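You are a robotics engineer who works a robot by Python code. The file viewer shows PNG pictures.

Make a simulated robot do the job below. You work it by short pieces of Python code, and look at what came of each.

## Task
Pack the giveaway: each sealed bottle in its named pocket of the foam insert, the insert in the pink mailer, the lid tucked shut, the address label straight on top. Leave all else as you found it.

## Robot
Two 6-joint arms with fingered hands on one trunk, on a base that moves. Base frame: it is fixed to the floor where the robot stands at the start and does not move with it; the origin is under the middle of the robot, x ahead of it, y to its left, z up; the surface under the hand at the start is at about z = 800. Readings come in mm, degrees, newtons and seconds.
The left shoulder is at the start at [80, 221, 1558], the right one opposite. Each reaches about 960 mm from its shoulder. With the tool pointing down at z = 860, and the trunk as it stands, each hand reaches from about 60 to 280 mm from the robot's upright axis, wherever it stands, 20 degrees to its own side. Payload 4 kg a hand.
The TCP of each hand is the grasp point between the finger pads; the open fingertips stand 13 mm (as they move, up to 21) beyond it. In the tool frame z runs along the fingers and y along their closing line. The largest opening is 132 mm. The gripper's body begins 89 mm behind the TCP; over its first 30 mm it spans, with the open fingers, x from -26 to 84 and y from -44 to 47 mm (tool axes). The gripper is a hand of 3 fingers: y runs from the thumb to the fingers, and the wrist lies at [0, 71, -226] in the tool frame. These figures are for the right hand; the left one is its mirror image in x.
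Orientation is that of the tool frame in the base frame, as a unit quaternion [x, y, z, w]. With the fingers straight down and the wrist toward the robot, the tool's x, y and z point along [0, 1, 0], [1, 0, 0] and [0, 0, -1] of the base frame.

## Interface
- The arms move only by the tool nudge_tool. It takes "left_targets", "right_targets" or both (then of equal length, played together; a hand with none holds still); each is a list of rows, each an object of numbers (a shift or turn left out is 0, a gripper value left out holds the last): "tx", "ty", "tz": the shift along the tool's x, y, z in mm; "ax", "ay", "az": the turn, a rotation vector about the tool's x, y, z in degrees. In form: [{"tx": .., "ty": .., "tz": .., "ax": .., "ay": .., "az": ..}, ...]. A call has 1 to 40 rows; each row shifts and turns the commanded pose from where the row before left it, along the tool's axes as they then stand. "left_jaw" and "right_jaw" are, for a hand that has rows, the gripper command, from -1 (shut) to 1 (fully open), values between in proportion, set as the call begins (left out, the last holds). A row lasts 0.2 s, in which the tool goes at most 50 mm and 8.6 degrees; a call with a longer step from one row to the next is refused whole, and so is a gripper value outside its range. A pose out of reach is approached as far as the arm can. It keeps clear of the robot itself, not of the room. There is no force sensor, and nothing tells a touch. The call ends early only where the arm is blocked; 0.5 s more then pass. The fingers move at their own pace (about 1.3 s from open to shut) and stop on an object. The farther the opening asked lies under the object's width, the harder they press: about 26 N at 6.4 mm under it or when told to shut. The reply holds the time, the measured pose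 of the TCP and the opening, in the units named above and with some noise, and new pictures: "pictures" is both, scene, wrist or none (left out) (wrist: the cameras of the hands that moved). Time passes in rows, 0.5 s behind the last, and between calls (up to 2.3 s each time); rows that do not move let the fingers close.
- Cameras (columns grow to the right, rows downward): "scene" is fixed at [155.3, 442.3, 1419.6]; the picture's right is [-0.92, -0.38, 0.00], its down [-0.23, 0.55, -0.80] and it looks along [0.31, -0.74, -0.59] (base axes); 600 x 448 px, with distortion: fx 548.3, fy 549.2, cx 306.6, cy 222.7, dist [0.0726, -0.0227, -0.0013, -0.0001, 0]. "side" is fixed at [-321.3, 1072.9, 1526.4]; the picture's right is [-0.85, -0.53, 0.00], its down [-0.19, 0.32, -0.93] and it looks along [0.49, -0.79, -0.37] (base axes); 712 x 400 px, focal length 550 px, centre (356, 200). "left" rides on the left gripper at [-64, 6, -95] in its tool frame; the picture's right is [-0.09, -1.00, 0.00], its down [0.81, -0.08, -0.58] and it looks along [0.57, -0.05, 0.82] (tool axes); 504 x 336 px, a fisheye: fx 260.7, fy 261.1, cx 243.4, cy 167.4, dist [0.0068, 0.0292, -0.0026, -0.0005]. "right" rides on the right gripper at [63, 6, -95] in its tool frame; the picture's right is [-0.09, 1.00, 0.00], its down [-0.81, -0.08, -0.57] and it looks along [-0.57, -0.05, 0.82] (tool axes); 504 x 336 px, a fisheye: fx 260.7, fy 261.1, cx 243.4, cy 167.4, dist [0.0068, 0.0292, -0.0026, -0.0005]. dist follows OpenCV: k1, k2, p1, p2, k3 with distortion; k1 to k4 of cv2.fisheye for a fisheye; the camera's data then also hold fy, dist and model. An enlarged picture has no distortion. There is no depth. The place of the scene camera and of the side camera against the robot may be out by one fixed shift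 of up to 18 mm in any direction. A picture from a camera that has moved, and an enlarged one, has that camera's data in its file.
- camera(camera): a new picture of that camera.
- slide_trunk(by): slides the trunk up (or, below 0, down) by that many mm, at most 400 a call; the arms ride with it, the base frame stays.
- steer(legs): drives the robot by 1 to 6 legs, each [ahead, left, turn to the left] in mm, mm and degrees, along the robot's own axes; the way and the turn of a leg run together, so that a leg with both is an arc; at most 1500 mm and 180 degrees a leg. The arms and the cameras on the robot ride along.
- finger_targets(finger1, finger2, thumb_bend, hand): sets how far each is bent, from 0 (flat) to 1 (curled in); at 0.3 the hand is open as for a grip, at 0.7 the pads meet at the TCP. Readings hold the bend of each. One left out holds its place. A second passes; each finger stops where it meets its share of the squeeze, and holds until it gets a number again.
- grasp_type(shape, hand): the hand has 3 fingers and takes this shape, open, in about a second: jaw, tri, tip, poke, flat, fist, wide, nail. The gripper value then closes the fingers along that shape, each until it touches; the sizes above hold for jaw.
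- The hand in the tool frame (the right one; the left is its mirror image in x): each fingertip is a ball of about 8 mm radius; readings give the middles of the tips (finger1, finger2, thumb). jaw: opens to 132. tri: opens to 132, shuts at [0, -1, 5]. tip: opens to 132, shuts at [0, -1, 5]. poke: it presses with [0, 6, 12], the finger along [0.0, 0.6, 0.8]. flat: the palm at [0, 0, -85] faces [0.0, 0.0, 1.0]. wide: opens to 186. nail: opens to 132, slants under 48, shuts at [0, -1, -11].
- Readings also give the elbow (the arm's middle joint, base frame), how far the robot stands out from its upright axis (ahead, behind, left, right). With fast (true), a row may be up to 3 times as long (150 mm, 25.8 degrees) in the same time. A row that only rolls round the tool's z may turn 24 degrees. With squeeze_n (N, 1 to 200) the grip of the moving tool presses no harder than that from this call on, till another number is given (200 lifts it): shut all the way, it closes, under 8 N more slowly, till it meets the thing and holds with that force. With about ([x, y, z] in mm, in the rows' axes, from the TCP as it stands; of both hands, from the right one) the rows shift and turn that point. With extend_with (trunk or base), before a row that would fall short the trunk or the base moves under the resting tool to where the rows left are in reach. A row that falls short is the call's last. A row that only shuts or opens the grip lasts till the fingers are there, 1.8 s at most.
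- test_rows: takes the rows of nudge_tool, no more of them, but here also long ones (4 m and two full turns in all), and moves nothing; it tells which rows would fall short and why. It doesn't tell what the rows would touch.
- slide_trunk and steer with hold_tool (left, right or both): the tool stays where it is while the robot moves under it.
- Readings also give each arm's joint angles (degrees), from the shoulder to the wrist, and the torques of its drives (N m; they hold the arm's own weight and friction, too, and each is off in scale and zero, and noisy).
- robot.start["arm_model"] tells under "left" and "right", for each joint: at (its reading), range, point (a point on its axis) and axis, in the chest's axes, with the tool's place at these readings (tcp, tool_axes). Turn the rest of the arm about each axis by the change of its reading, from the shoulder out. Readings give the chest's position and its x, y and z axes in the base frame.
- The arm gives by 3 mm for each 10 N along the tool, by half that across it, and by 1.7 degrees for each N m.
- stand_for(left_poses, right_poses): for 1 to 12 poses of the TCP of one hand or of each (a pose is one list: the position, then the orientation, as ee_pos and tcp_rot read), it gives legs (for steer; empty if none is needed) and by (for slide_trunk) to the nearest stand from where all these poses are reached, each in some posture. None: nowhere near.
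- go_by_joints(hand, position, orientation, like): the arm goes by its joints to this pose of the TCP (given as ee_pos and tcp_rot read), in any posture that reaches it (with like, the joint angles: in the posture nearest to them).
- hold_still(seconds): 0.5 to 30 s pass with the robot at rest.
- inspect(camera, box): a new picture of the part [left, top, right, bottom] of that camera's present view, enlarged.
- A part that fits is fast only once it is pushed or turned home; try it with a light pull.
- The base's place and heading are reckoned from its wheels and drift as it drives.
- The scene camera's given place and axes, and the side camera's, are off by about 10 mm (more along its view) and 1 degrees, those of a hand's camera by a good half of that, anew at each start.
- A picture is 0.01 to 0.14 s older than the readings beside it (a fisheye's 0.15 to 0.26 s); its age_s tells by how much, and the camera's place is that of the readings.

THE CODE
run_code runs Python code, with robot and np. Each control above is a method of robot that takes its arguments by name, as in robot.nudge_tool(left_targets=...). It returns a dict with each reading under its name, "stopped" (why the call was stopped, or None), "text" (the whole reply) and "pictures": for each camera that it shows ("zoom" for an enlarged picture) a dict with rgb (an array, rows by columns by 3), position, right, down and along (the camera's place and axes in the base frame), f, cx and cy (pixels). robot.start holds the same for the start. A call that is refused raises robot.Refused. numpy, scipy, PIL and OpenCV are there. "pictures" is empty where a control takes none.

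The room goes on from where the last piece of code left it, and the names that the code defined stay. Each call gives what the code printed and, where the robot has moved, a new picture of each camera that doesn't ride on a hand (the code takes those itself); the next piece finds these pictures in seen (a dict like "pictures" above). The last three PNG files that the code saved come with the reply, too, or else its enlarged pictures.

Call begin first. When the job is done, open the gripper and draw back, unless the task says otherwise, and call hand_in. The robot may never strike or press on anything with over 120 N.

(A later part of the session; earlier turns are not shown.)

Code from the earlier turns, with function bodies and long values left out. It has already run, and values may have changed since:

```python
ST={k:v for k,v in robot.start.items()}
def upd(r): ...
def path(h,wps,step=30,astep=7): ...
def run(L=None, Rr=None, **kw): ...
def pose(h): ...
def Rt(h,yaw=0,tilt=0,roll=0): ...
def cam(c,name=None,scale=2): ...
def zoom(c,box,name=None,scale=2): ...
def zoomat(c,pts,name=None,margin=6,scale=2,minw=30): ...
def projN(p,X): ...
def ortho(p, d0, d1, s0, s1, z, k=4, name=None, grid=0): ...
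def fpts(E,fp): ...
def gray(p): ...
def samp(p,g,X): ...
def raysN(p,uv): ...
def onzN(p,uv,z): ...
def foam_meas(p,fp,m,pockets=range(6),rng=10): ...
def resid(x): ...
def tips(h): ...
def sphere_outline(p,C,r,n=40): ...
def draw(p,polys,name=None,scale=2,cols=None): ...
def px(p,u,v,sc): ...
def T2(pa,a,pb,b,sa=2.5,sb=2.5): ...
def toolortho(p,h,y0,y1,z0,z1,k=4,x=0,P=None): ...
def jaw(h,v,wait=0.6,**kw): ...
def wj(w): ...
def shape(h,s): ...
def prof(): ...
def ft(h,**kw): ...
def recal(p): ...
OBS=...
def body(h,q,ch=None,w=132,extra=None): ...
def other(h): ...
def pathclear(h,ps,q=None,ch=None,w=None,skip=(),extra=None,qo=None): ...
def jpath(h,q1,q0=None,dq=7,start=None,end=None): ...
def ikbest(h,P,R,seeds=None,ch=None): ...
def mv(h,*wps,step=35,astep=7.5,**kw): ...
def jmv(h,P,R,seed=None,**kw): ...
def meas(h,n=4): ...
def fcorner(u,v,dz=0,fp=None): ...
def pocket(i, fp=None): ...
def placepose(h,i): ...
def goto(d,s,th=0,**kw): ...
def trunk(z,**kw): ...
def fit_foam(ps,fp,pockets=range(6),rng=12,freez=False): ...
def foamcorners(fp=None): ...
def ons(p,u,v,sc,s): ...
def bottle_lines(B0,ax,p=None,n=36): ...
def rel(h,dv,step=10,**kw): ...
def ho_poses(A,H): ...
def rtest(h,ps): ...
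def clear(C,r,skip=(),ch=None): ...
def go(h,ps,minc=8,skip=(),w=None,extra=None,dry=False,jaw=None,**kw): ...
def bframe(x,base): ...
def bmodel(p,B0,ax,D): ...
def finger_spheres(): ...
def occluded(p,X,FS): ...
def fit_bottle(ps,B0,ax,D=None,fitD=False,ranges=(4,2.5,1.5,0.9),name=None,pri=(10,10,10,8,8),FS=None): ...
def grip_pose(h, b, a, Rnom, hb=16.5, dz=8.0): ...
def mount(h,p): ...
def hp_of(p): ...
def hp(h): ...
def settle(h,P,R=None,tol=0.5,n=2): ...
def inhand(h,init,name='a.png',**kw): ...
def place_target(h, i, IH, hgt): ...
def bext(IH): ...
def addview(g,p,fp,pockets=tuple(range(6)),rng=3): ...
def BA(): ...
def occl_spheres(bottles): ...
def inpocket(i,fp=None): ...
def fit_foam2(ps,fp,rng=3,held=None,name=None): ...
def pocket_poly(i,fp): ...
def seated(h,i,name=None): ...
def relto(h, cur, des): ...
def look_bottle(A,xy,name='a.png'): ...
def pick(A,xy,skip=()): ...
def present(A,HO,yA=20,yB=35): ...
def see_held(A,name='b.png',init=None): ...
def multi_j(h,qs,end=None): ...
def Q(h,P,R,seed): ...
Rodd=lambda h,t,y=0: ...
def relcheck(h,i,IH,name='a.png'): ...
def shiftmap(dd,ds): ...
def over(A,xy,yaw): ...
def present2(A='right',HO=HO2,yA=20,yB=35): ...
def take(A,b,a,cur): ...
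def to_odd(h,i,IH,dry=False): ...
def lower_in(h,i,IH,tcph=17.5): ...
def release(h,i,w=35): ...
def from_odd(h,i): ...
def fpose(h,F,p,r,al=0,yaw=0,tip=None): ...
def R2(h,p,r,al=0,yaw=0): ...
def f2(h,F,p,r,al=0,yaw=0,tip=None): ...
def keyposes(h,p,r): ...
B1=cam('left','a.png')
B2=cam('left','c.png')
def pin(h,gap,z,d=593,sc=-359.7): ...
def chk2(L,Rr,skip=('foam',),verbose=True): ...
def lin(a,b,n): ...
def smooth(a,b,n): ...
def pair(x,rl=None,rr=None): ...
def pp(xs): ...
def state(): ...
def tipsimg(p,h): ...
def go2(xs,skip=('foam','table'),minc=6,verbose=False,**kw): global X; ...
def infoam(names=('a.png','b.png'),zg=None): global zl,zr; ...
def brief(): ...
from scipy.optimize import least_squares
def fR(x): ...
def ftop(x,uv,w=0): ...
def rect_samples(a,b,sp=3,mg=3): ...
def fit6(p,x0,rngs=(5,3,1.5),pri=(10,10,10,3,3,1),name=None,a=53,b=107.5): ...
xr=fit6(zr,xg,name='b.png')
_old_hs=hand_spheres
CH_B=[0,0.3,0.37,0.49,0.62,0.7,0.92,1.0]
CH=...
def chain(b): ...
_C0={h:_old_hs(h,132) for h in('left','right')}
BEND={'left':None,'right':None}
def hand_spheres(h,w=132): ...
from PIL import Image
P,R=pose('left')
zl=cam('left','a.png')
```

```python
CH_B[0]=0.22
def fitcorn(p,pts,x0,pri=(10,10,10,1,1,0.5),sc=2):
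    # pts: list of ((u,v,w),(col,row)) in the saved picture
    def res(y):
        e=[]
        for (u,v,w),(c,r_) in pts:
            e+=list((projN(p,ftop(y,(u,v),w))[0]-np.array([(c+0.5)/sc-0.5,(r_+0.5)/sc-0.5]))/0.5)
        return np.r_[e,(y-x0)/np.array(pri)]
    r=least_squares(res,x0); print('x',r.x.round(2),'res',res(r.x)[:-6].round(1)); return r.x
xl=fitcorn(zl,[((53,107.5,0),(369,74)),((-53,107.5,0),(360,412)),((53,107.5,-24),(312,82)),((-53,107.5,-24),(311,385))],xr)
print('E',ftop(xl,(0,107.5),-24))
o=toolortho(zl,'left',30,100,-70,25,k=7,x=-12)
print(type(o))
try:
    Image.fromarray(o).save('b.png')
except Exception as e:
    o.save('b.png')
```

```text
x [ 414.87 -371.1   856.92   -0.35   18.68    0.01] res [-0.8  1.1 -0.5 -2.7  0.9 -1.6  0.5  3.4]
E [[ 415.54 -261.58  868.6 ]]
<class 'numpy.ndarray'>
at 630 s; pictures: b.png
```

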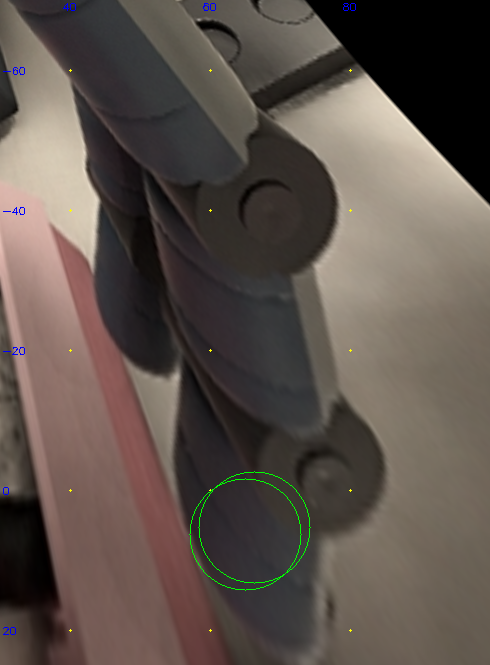

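```python
TL=(0,65.7,5.8)
def hook(s,z,lam=38,d=414.5): return f2('left',(d,s,z),15,3,-(lam-1),tip=TL)
mv('left',hook(-238,875),hook(-248,852),hook(-254,855),step=8,astep=4,skip=('table',),minc=4)
upd(robot.hold_still(seconds=0.6)); state()
zl=cam('left','a.png'); zr=cam('right','b.png')
zs=zoomat('side',[[340,-240,790],[500,-240,790],[340,-540,930],[500,-540,930]],'c.png')
```

```text
left rows 10 ik 0.0 jump 2 q [ 15. -13.   0.  86.  80. -91.  60.] {'box': 9, 'dflap': 23, 'lid': 54, 'rack': 72} 
left pos [ 411.86 -301.03  901.2 ] err [-0.25 -0.24 -0.22] [ 0.09 -0.13  0.15] w 146.2 q [15.1, -13.6, 0.0, 86.1, 80.4, -91.1, 59.8]
left [0.35, 0.35, 0.22] [[425.4, -251.9, 857.3], [402.4, -257.3, 852.3], [408.7, -369.4, 969.1]] tq [-0.97, 3.22, 0.02, 6.88, 0.94, -0.17, -0.04]
right [0.3, 0.3, 0.92] [[422.7, -541.8, 844.6], [399.6, -542.1, 837.4], [395.9, -516.1, 891.3]] tq [0.66, 4.9, 0.5, 6.51, 0.82, -0.19, -0.2]
at 633 s; pictures: scene, side, a.png, b.png, c.png
```

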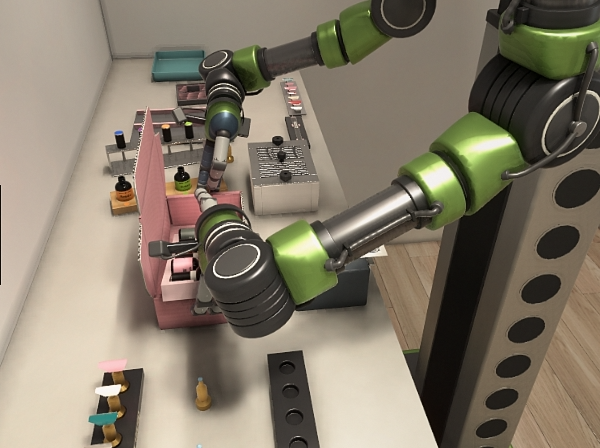

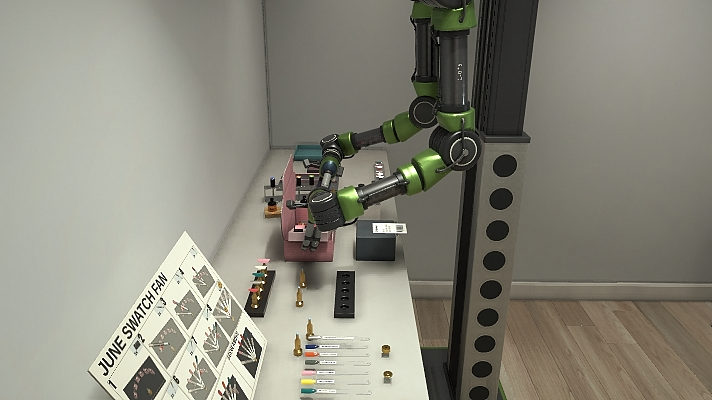

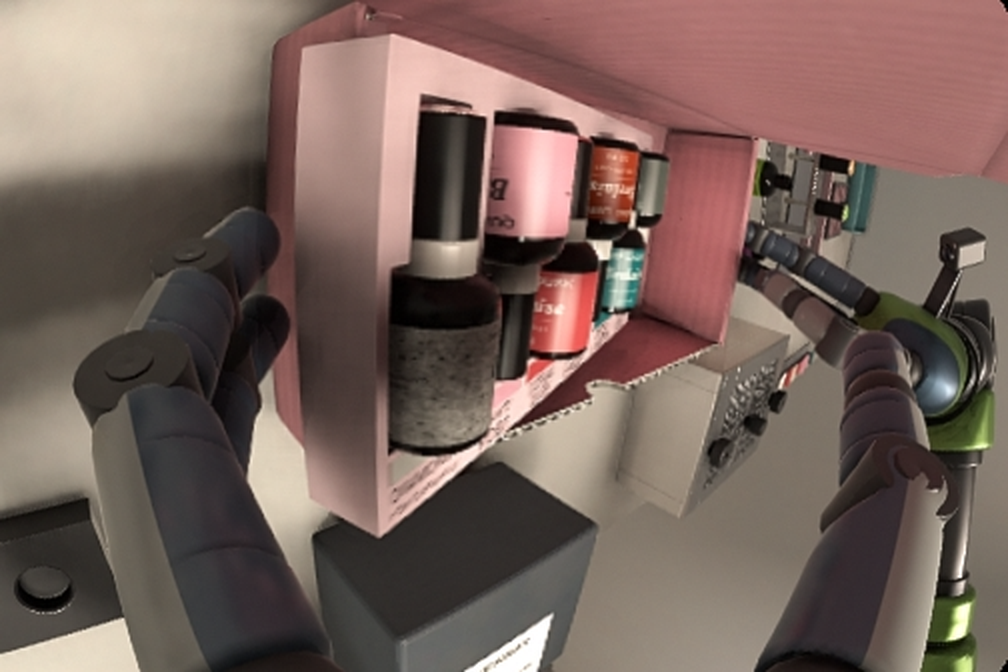

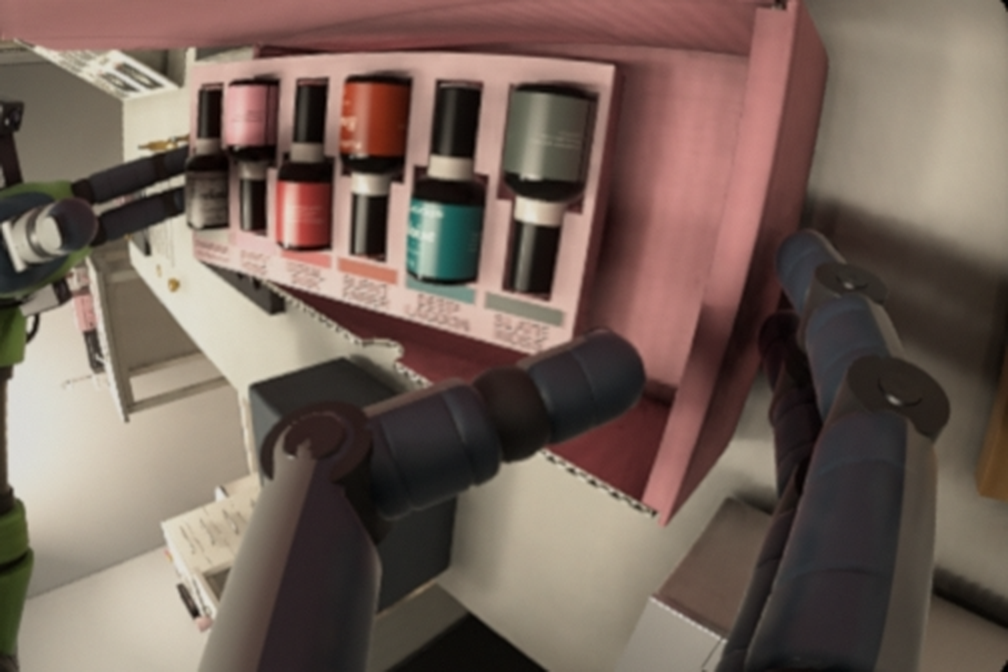

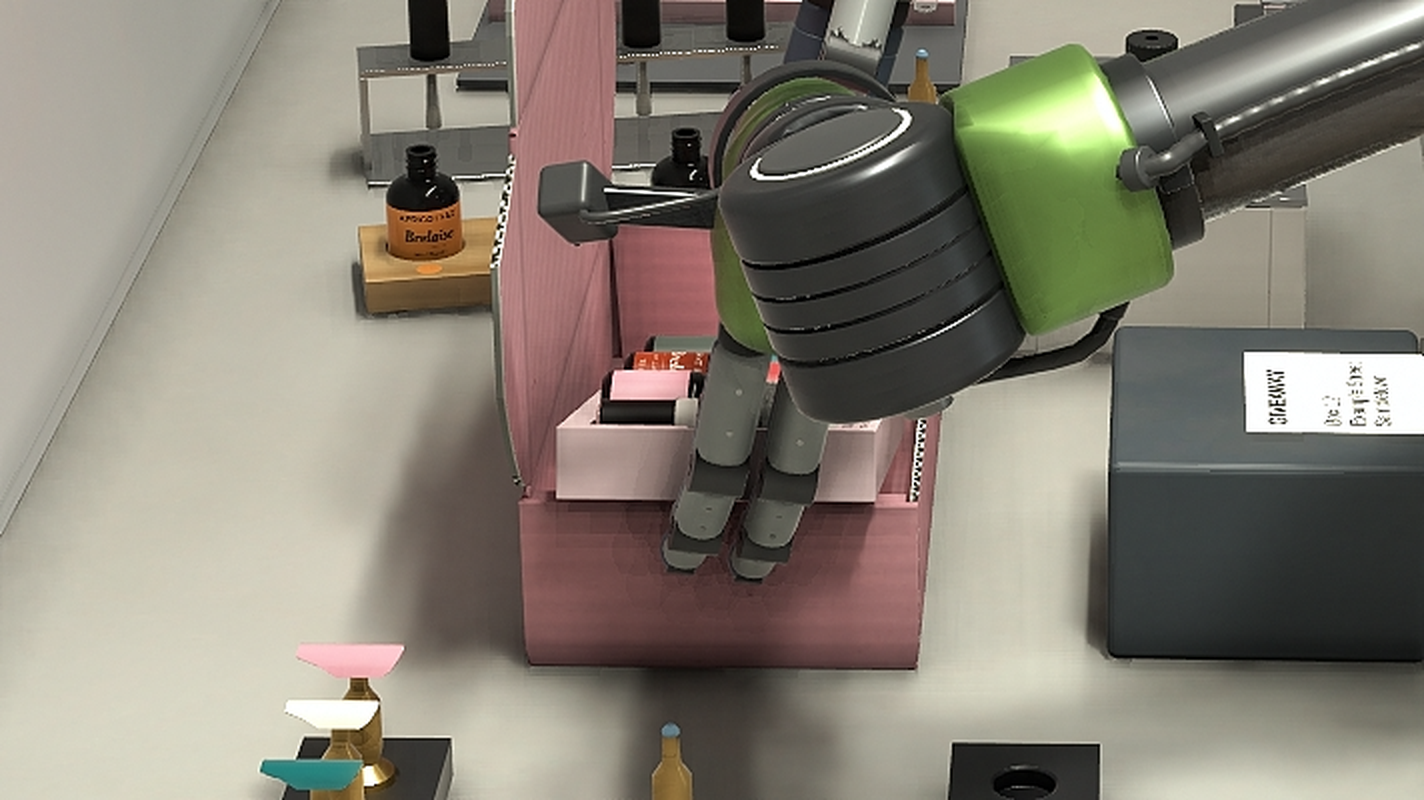

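```python
xl=fitcorn(zl,[((53,107.5,0),(392,34)),((-53,107.5,0),(380,537)),((53,107.5,-24),(302,46)),((-53,107.5,-24),(310,496))],xl)
def erel(x,p):
    P,R=hp_of(p); E=ftop(x,[(12,107.5),(-12,107.5)],-24); B=P+R@np.array(TL)
    print('E',E.mean(0).round(1),'B',B.round(1),'E in tool',((E-P)@R).round(1).tolist())
erel(xl,zl)
# thickness check by triangulating the two far corners from this and the last view
for w in (-22,-23,-24,-25):
    x_=fitcorn(zl,[((53,107.5,0),(392,34)),((-53,107.5,0),(380,537)),((53,107.5,w),(302,46)),((-53,107.5,w),(310,496))],xl)
```

```text
x [ 413.79 -369.3   859.62   -0.15   18.44   -0.18] res [ 0.2 -0.6 -0.  -0.3 -0.1  0.7 -0.1  0.2]
E [ 414.2 -259.7  870.9] B [ 413.5 -254.3  855.1] E in tool [[-14.6, 51.5, 0.8], [8.6, 51.4, -5.5]]
x [ 414.41 -367.88  855.66    0.33   20.45   -0.78] res [-1.5  0.2 -1.7 -1.9  1.8 -1.   1.8  2.9]
x [ 414.16 -368.62  857.79    0.14   19.38   -0.55] res [-0.6 -0.1 -0.9 -1.   0.8 -0.2  0.9  1.5]
x [ 413.93 -369.31  859.94   -0.03   18.32   -0.33] res [ 0.2 -0.5 -0.1 -0.1 -0.1  0.6 -0.   0.1]
x [ 413.73 -369.93  862.08   -0.18   17.26   -0.12] res [ 0.9 -0.9  0.7  0.8 -0.9  1.5 -0.9 -1.3]
at 633 s; pictures: none, as the robot has not moved
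```

```python
def hpath(pts,n,**kw):
    global HB
    ps=[]; a=HB
    for b,k in zip(pts,n):
        ps+=[hook(*x) for x in smooth(a,b,k)]; a=b
    ok,mc,dm=chk2(ps,None,skip=('table','box'),verbose=kw.get('verbose',False)); assert ok and mc>4 and dm>5,(ok,mc,dm)
    run(ps,None); HB=list(a); upd(robot.hold_still(seconds=0.5))
    print('HB',np.round(HB,1),'mc',round(mc),'apart',round(dm)); state()
HB=[-254,855,38]
hpath([[-259,859.2,38],[-265.5,874.5,38]],[4,6])
zl=cam('left','a.png'); zr=cam('right',None); xr=fit6(zr,[414,-374,864,0,22.5,0],name='b.png')
zs=zoomat('side',[[340,-240,790],[500,-240,790],[340,-540,930],[500,-540,930]],'c.png')
```

```text
HB [-265.5  874.5   38. ] mc 23 apart 106
left [0.34, 0.35, 0.22] [[425.0, -262.0, 878.1], [402.3, -266.7, 872.4], [408.2, -380.6, 989.3]] tq [-1.04, 3.56, 0.31, 7.28, 1.21, -0.28, -0.12]
right [0.3, 0.3, 0.92] [[422.7, -541.7, 844.5], [399.6, -542.0, 837.4], [396.0, -516.0, 891.3]] tq [0.97, 4.97, 0.32, 6.52, 0.75, -0.19, -0.22]
fit6 [ 414.23 -372.59  865.34   -0.18   22.16   -0.59] n [63, 46, 30, 60] med 0.12
at 636 s; pictures: scene, side, a.png, b.png, c.png
```

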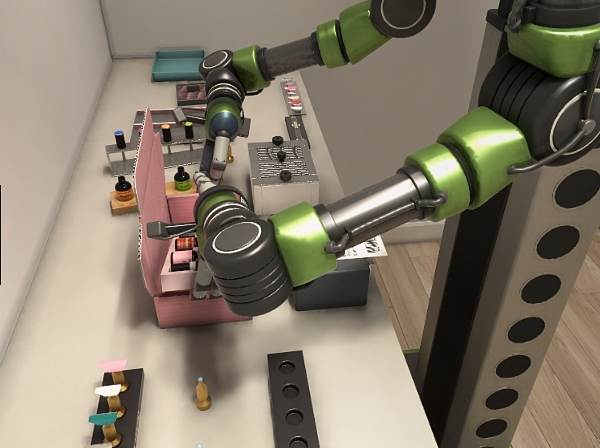

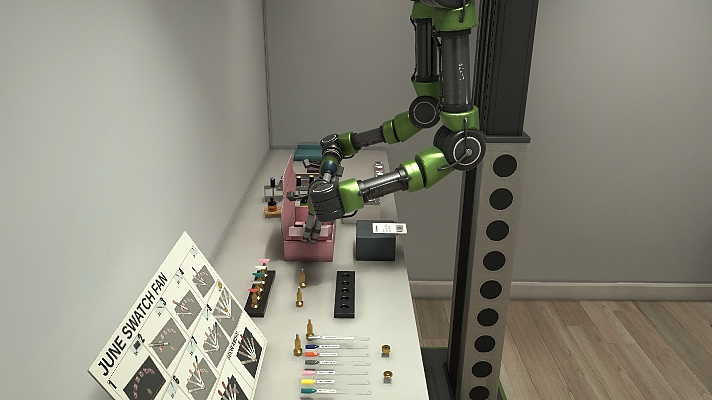

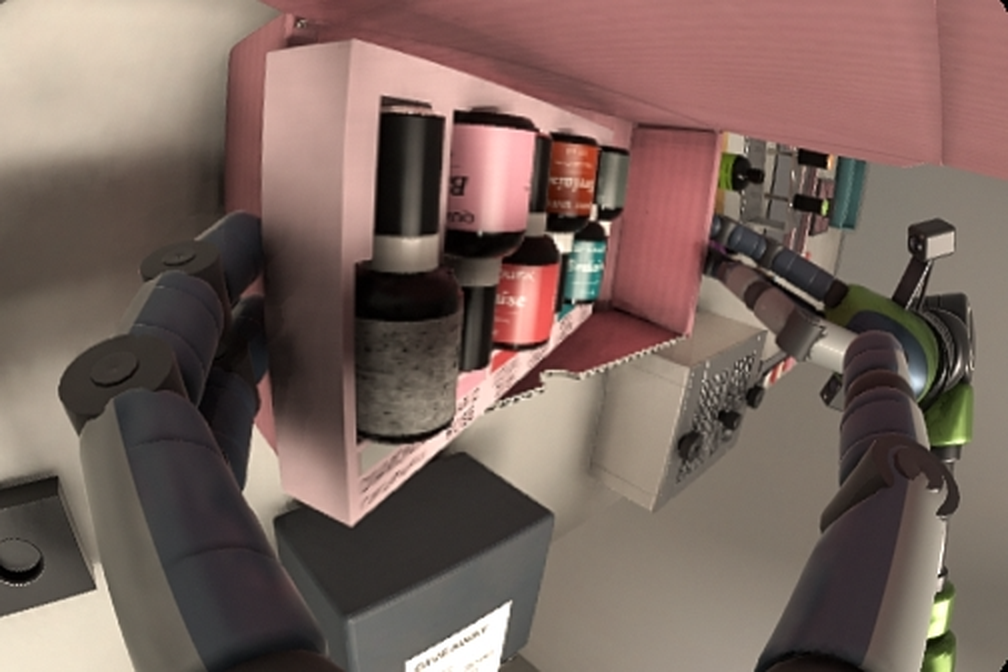

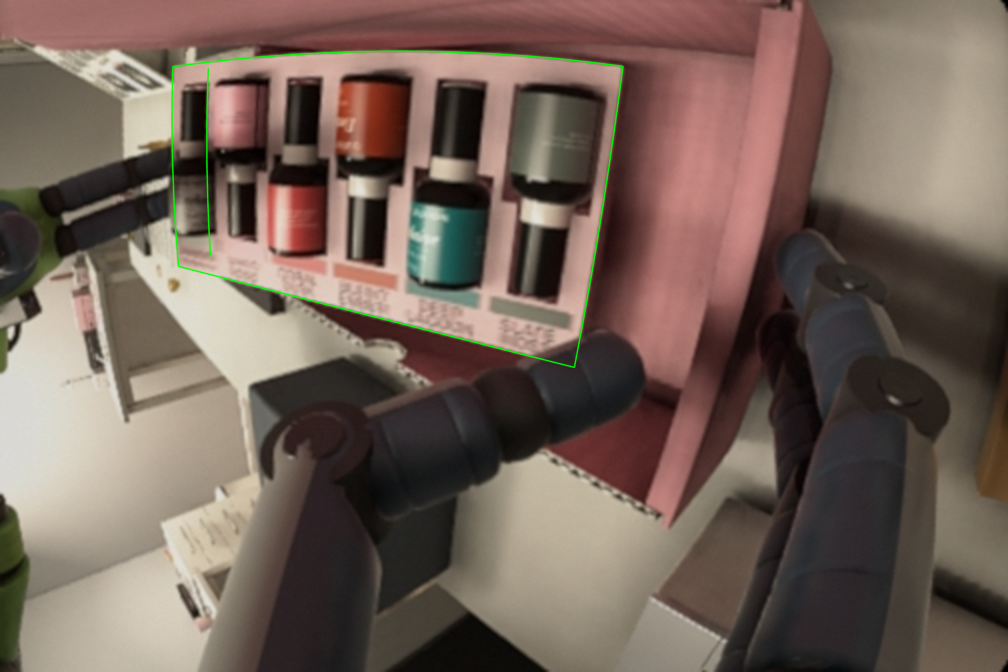

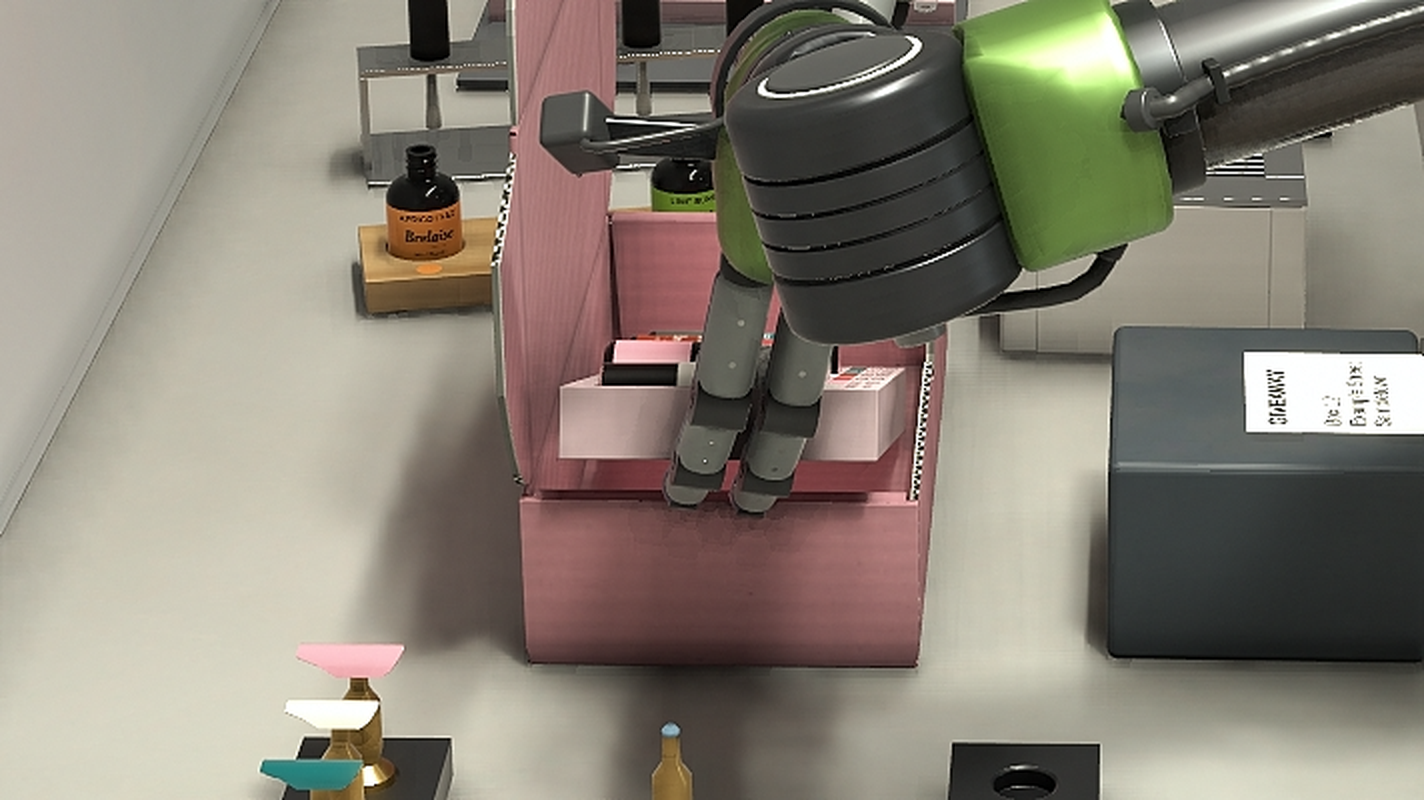

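```python
hpath([[-266.5,877,38],[-292,877,38]],[2,10])
zl=cam('left','a.png'); zr=cam('right',None); xr=fit6(zr,xr+[0,-22,1,0,0.6,0],rngs=(7,4,2,1.2),name='b.png')
print('right top corner',ftop(xr,(0,-107.5)),'E',ftop(xr,(0,107.5),-24))
zs=zoomat('side',[[340,-240,790],[500,-240,790],[340,-540,930],[500,-540,930]],'c.png')
```

```text
HB [-292  877   38] mc 27 apart 85
left [0.33, 0.34, 0.22] [[425.3, -288.3, 878.3], [402.0, -294.5, 874.2], [408.2, -408.6, 991.1]] tq [-1.25, 3.71, -0.09, 7.51, 1.26, -0.17, -0.15]
right [0.3, 0.3, 0.92] [[422.7, -541.8, 844.5], [399.6, -542.1, 837.4], [395.9, -516.1, 891.3]] tq [0.86, 5.05, 0.34, 6.39, 0.77, -0.15, -0.21]
fit6 [ 416.65 -395.1   866.06    0.03   21.05    2.4 ] n [65, 39, 3, 4] med 0.13
right top corner [[ 416.7  -495.43  827.46]] E [[ 415.58 -286.16  882.29]]
at 640 s; pictures: scene, side, a.png, b.png, c.png
```

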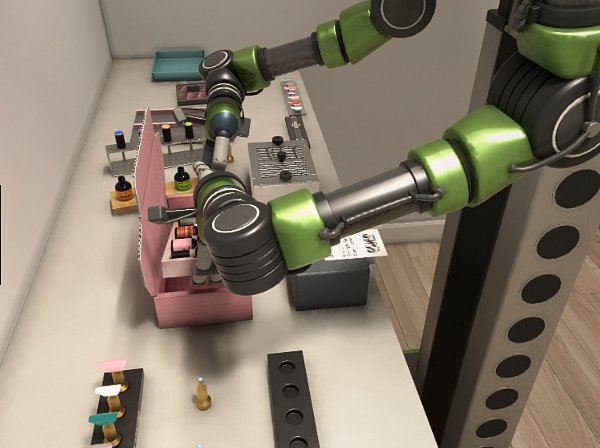

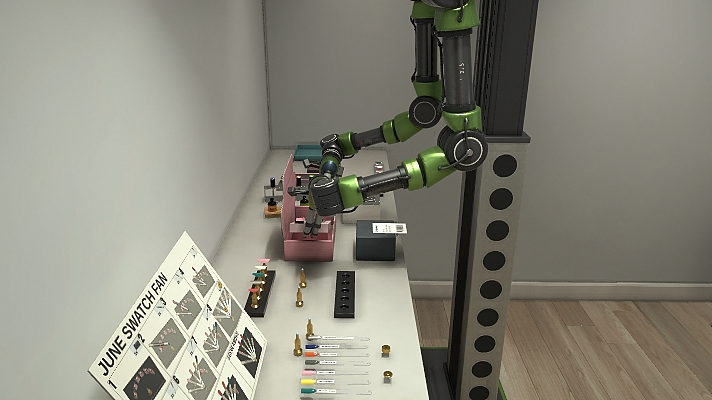

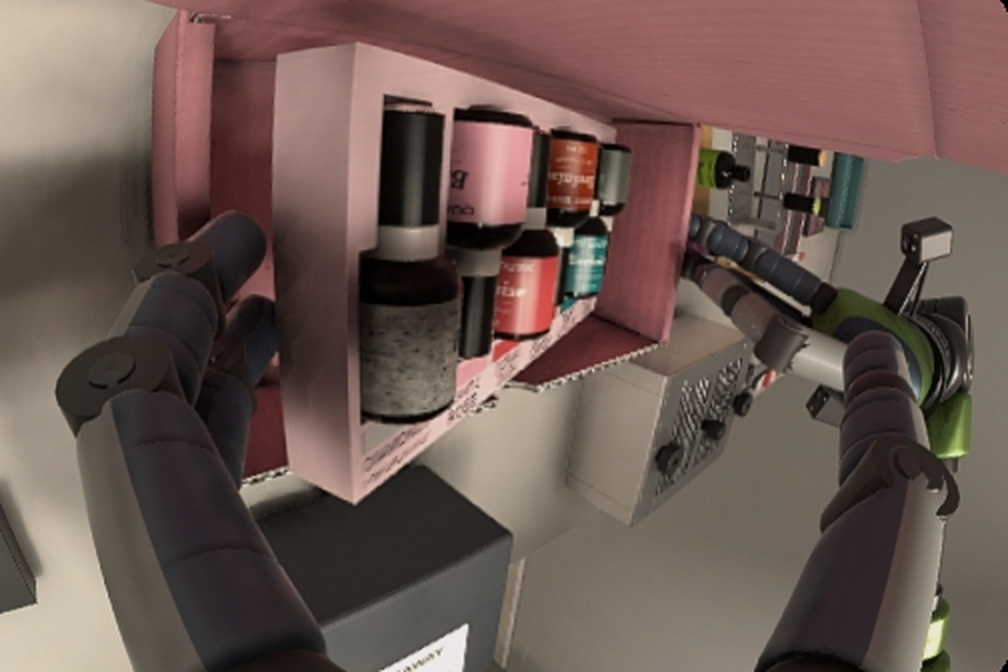

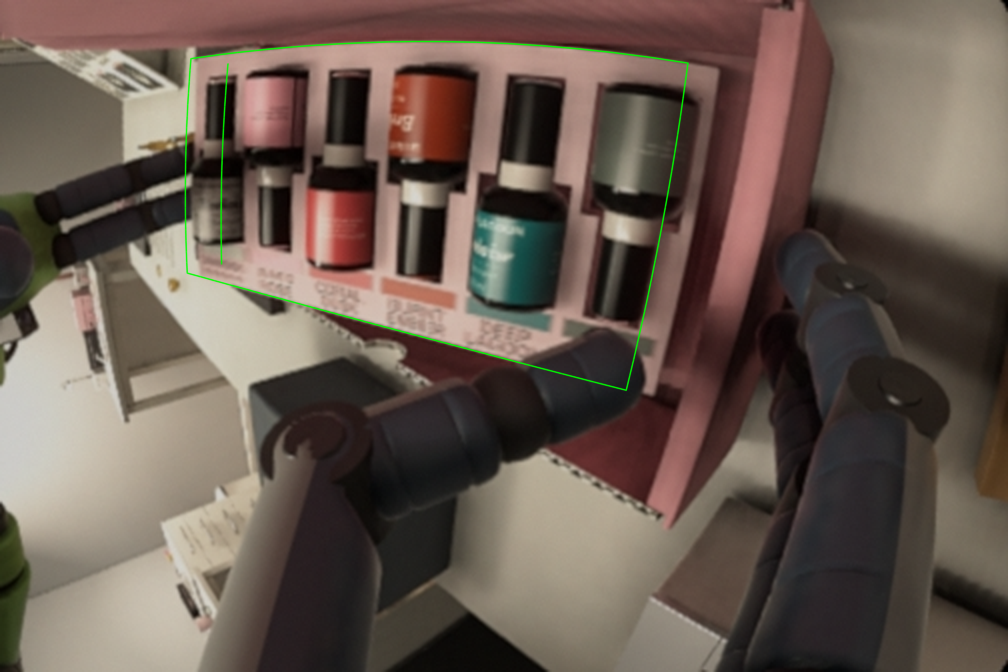

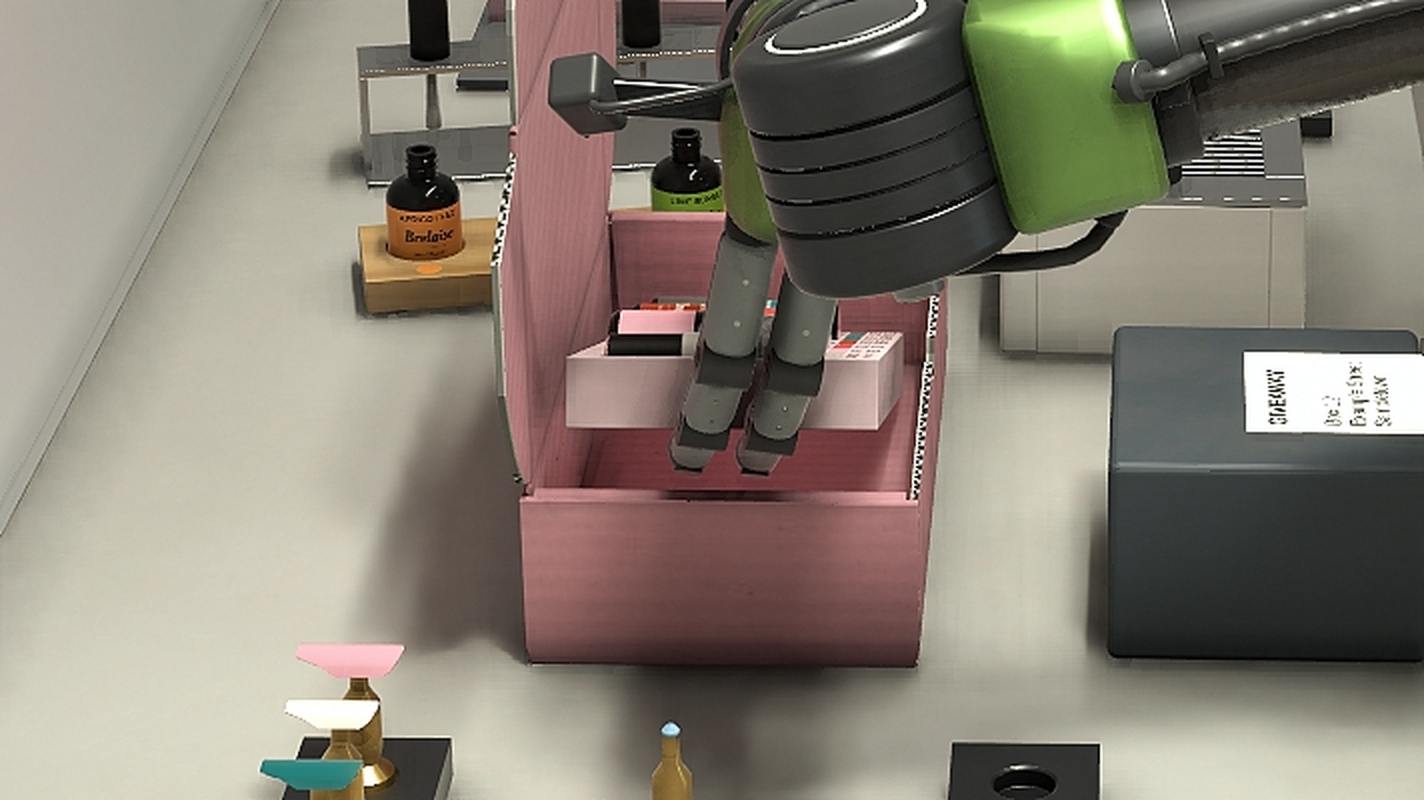

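```python
xr=fit6(zr,[414,-404,864,0,22,0],rngs=(4,2,1.2),name='b.png')
print('right top corner',ftop(xr,(0,-107.5)),'E',ftop(xr,(0,107.5),-24))
xl=fitcorn(zl,[((53,107.5,0),(357,43)),((-53,107.5,0),(355,504)),((53,107.5,-24),(277,55)),((-53,107.5,-24),(289,467))],xr)
erel(xl,zl)
z1=zoom('left',[60,70,200,220],'a.png')
```

```text
fit6 [ 416.29 -404.24  863.35    0.04   21.67    0.82] n [65, 38, 20, 67] med 0.11
right top corner [[ 416.37 -504.14  823.66]] E [[ 415.87 -295.47  880.73]]
x [ 414.88 -408.34  861.33   -0.2    21.09    0.29] res [-0.2 -0.2 -0.4 -1.7  0.3  0.   0.3  2.1]
E [ 415.1 -299.4  877.6] B [ 414.1 -294.1  875.9] E in tool [[-12.1, 60.8, 11.3], [11.0, 60.5, 4.9]]
at 640 s; pictures: b.png, a.png
```

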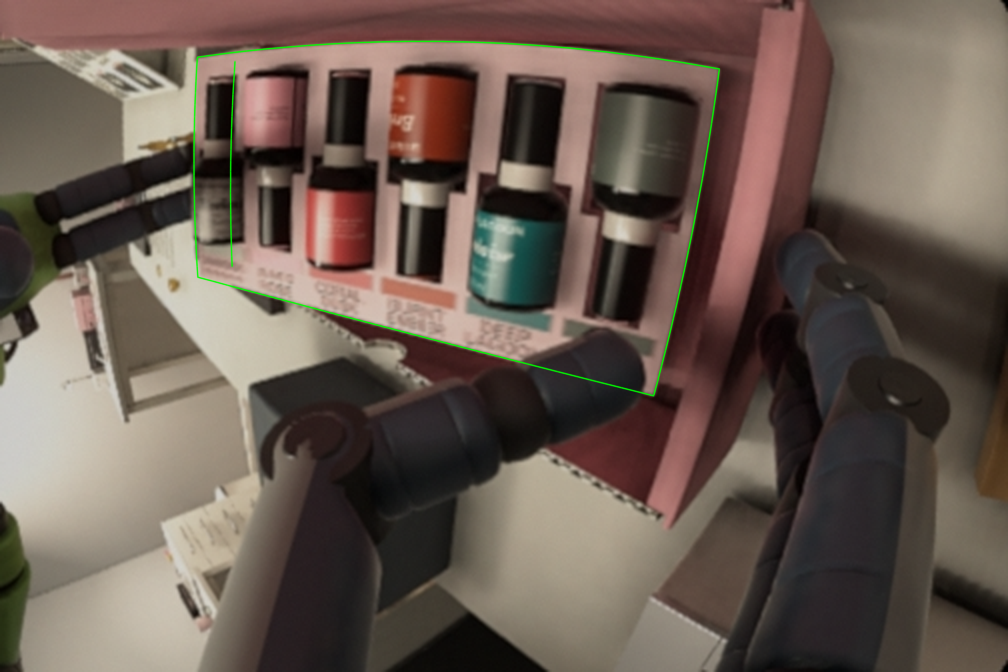

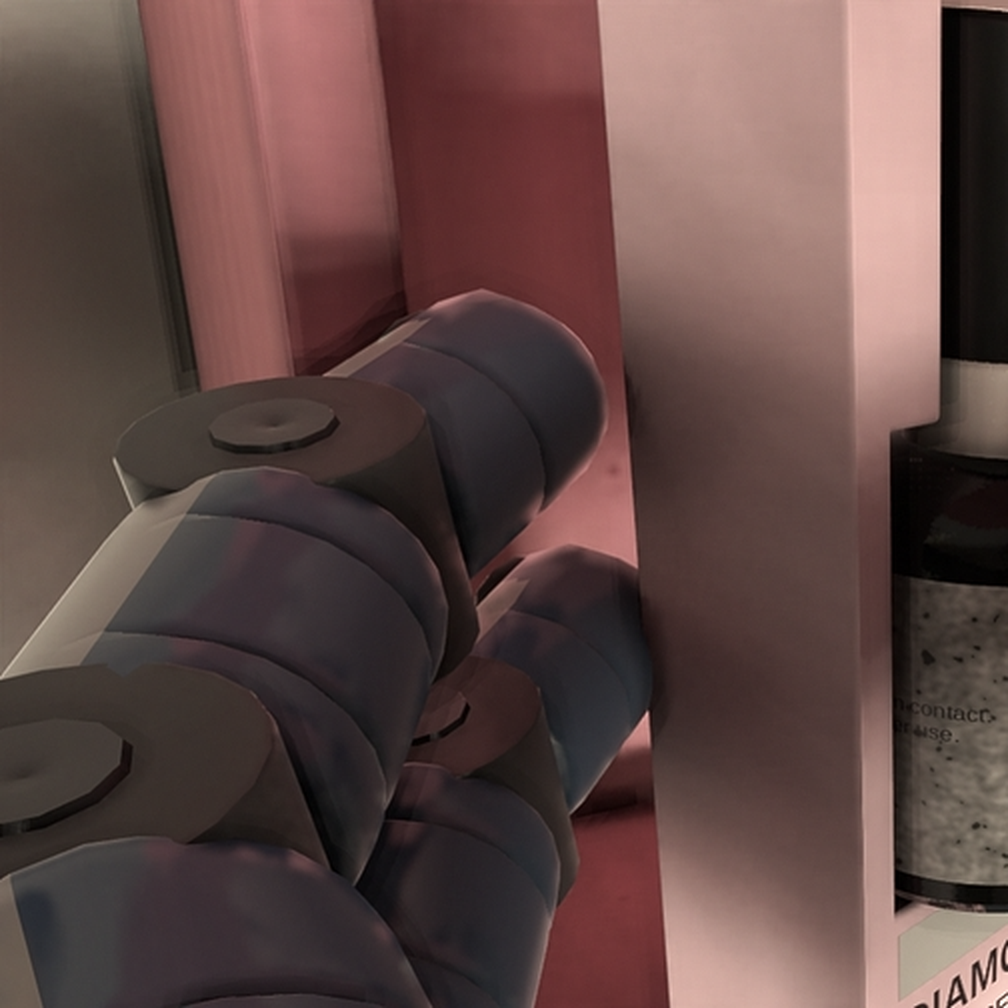

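```python
ps=path('right',[f2('right',(412,-546,845),17,42),f2('right',(414,-546,882),17,36),f2('right',(417,-514,880),17,29),f2('right',(417,-509,847),17,28)],8,3)
ok,mc,dm=chk2(None,ps,skip=('table','box')); assert ok and mc>5 and dm>10
run(None,ps); upd(robot.hold_still(seconds=0.5)); state()
zr=cam('right',None); xr=fit6(zr,xr,rngs=(3,2,1.2),name='b.png')
print('right top corner',ftop(xr,(-10,-107.5)),'tips',tipsimg(zr,'right').round(1).tolist())
z1=zoom('left',[60,70,200,220],'a.png')
```

```text
right {'lid': 18, 'wood': 25, 'dflap': 25, 'openb': 37}
ik 0.0 hands apart 28 | every row is in reach
right fingertips at the last pose, as now bent (base frame): [[632.0, -209.0, 850.0], [613.0, -221.0, 843.0], [592.0, -189.0, 889.0]]
left [0.35, 0.35, 0.22] [[425.6, -291.1, 880.0], [401.9, -295.0, 875.3], [408.2, -408.5, 991.4]] tq [-1.26, 2.99, 0.11, 7.11, 0.93, -0.09, -0.06]
right [0.3, 0.3, 0.92] [[429.2, -510.0, 849.4], [406.1, -510.4, 842.4], [404.8, -472.4, 888.8]] tq [0.87, 3.91, 0.45, 7.48, 0.69, 0.03, -0.22]
fit6 [ 416.31 -404.36  861.36   -1.04   22.73    0.35] n [20, 12, 1, 9] med 0.31
right top corner [[ 404.52 -503.34  819.89]] tips [[404.8, -510.5, 842.4], [427.8, -510.6, 849.3]]
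at 644 s; pictures: scene, side, b.png, a.png
```

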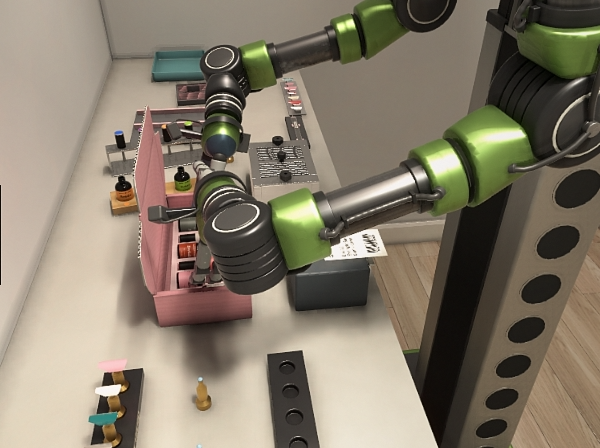

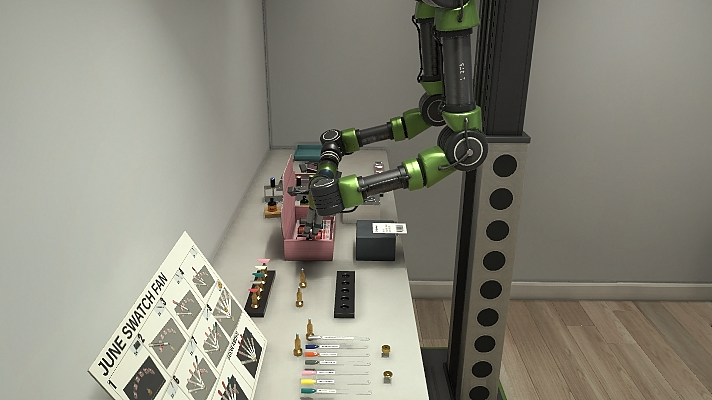

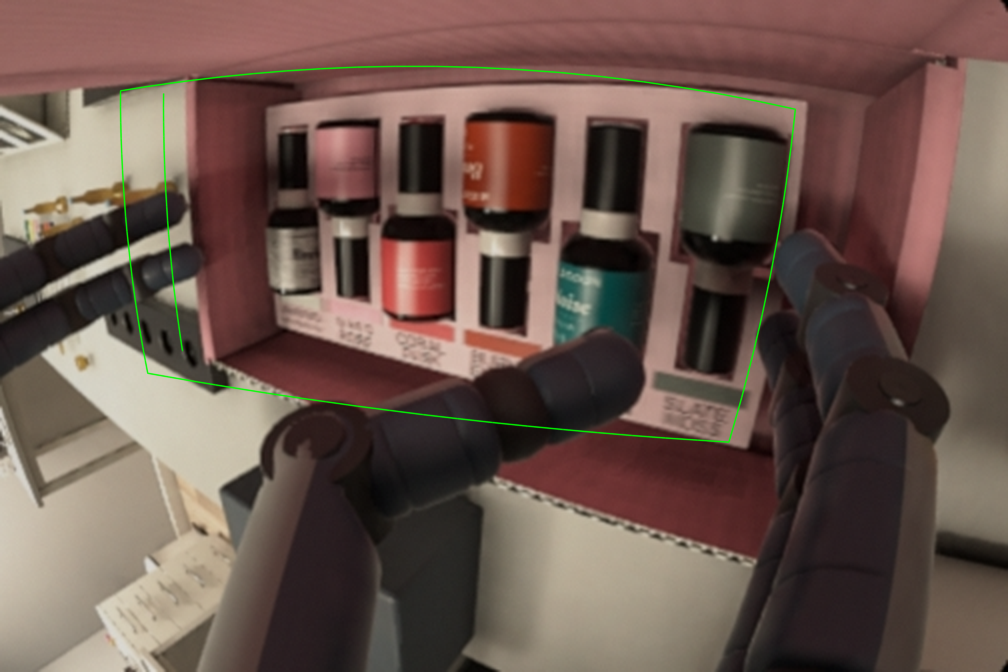

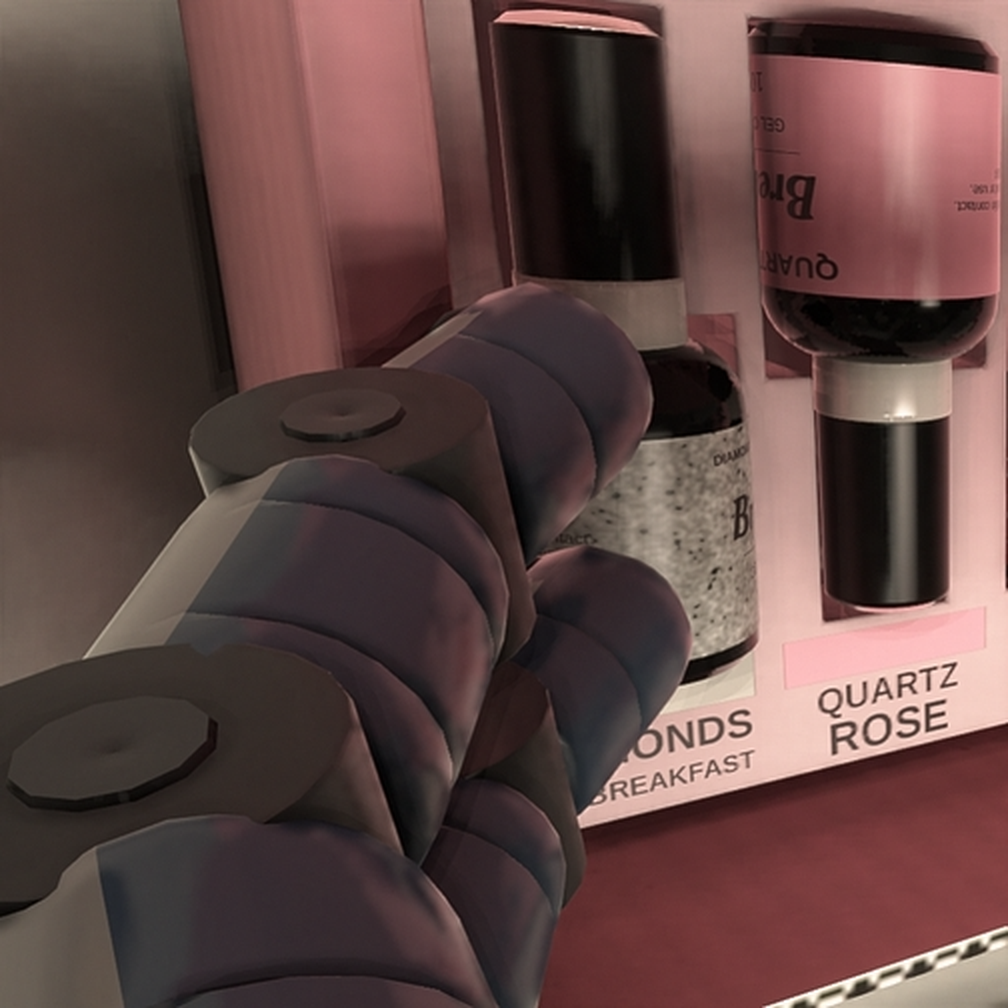

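```python
mv('right',f2('right',(412,-512,890),17,28),f2('right',(405,-600,930),20,25),step=15,astep=4,skip=('box','table'),minc=6)
mv('left',hook(-280,910),(np.array([415,-395,935.]),Rt('left',0,32)),step=15,astep=5,skip=('table',),minc=6)
upd(robot.hold_still(seconds=0.6))
zl=cam('left','a.png')
f_=fit_foam2([zl],np.array([416,-400,825,0]),rng=8); f_=fit_foam2([zl],f_,rng=3)
ortho(zl,330,500,-560,-260,860,k=4,name='b.png',grid=20)
zz=zoomat('left',[[350,-290,825],[480,-290,825],[350,-520,825],[480,-520,825]],'c.png')
```

```text
right rows 10 ik 0.0 jump 3 q [ 18. -20.   0. 109.  66. -98.  64.] {'lid': 20, 'arm': 22, 'dflap': 35, 'dust': 54} 
right pos [ 392.26 -537.16  961.7 ] err [-0.5  -2.11 -1.95] [ 0.1   0.01 -0.19] w 44.5 q [18.5, -20.6, 0.0, 109.6, 66.3, -98.0, 63.6]
left rows 12 ik 0.0 jump 11 q [-37. -20.   0. 109.  23. -44. 105.] {'box': 17, 'lid': 27, 'dflap': 42, 'arm': 47} 
left pos [ 414.22 -396.17  935.3 ] err [-0.78 -1.17  0.3 ] [-0.06 -0.22  0.29] w 146.9 q [-37.7, -20.5, 0.0, 109.4, 22.2, -43.2, 105.9]
foam [ 415.72 -399.81  824.78    0.75] sd [0.05 0.11 0.16 0.05] n [80] med 0.20
foam [ 415.72 -399.76  824.83    0.82] sd [0.05 0.11 0.16 0.05] n [80] med 0.20
at 650 s; pictures: scene, side, a.png, b.png, c.png
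```

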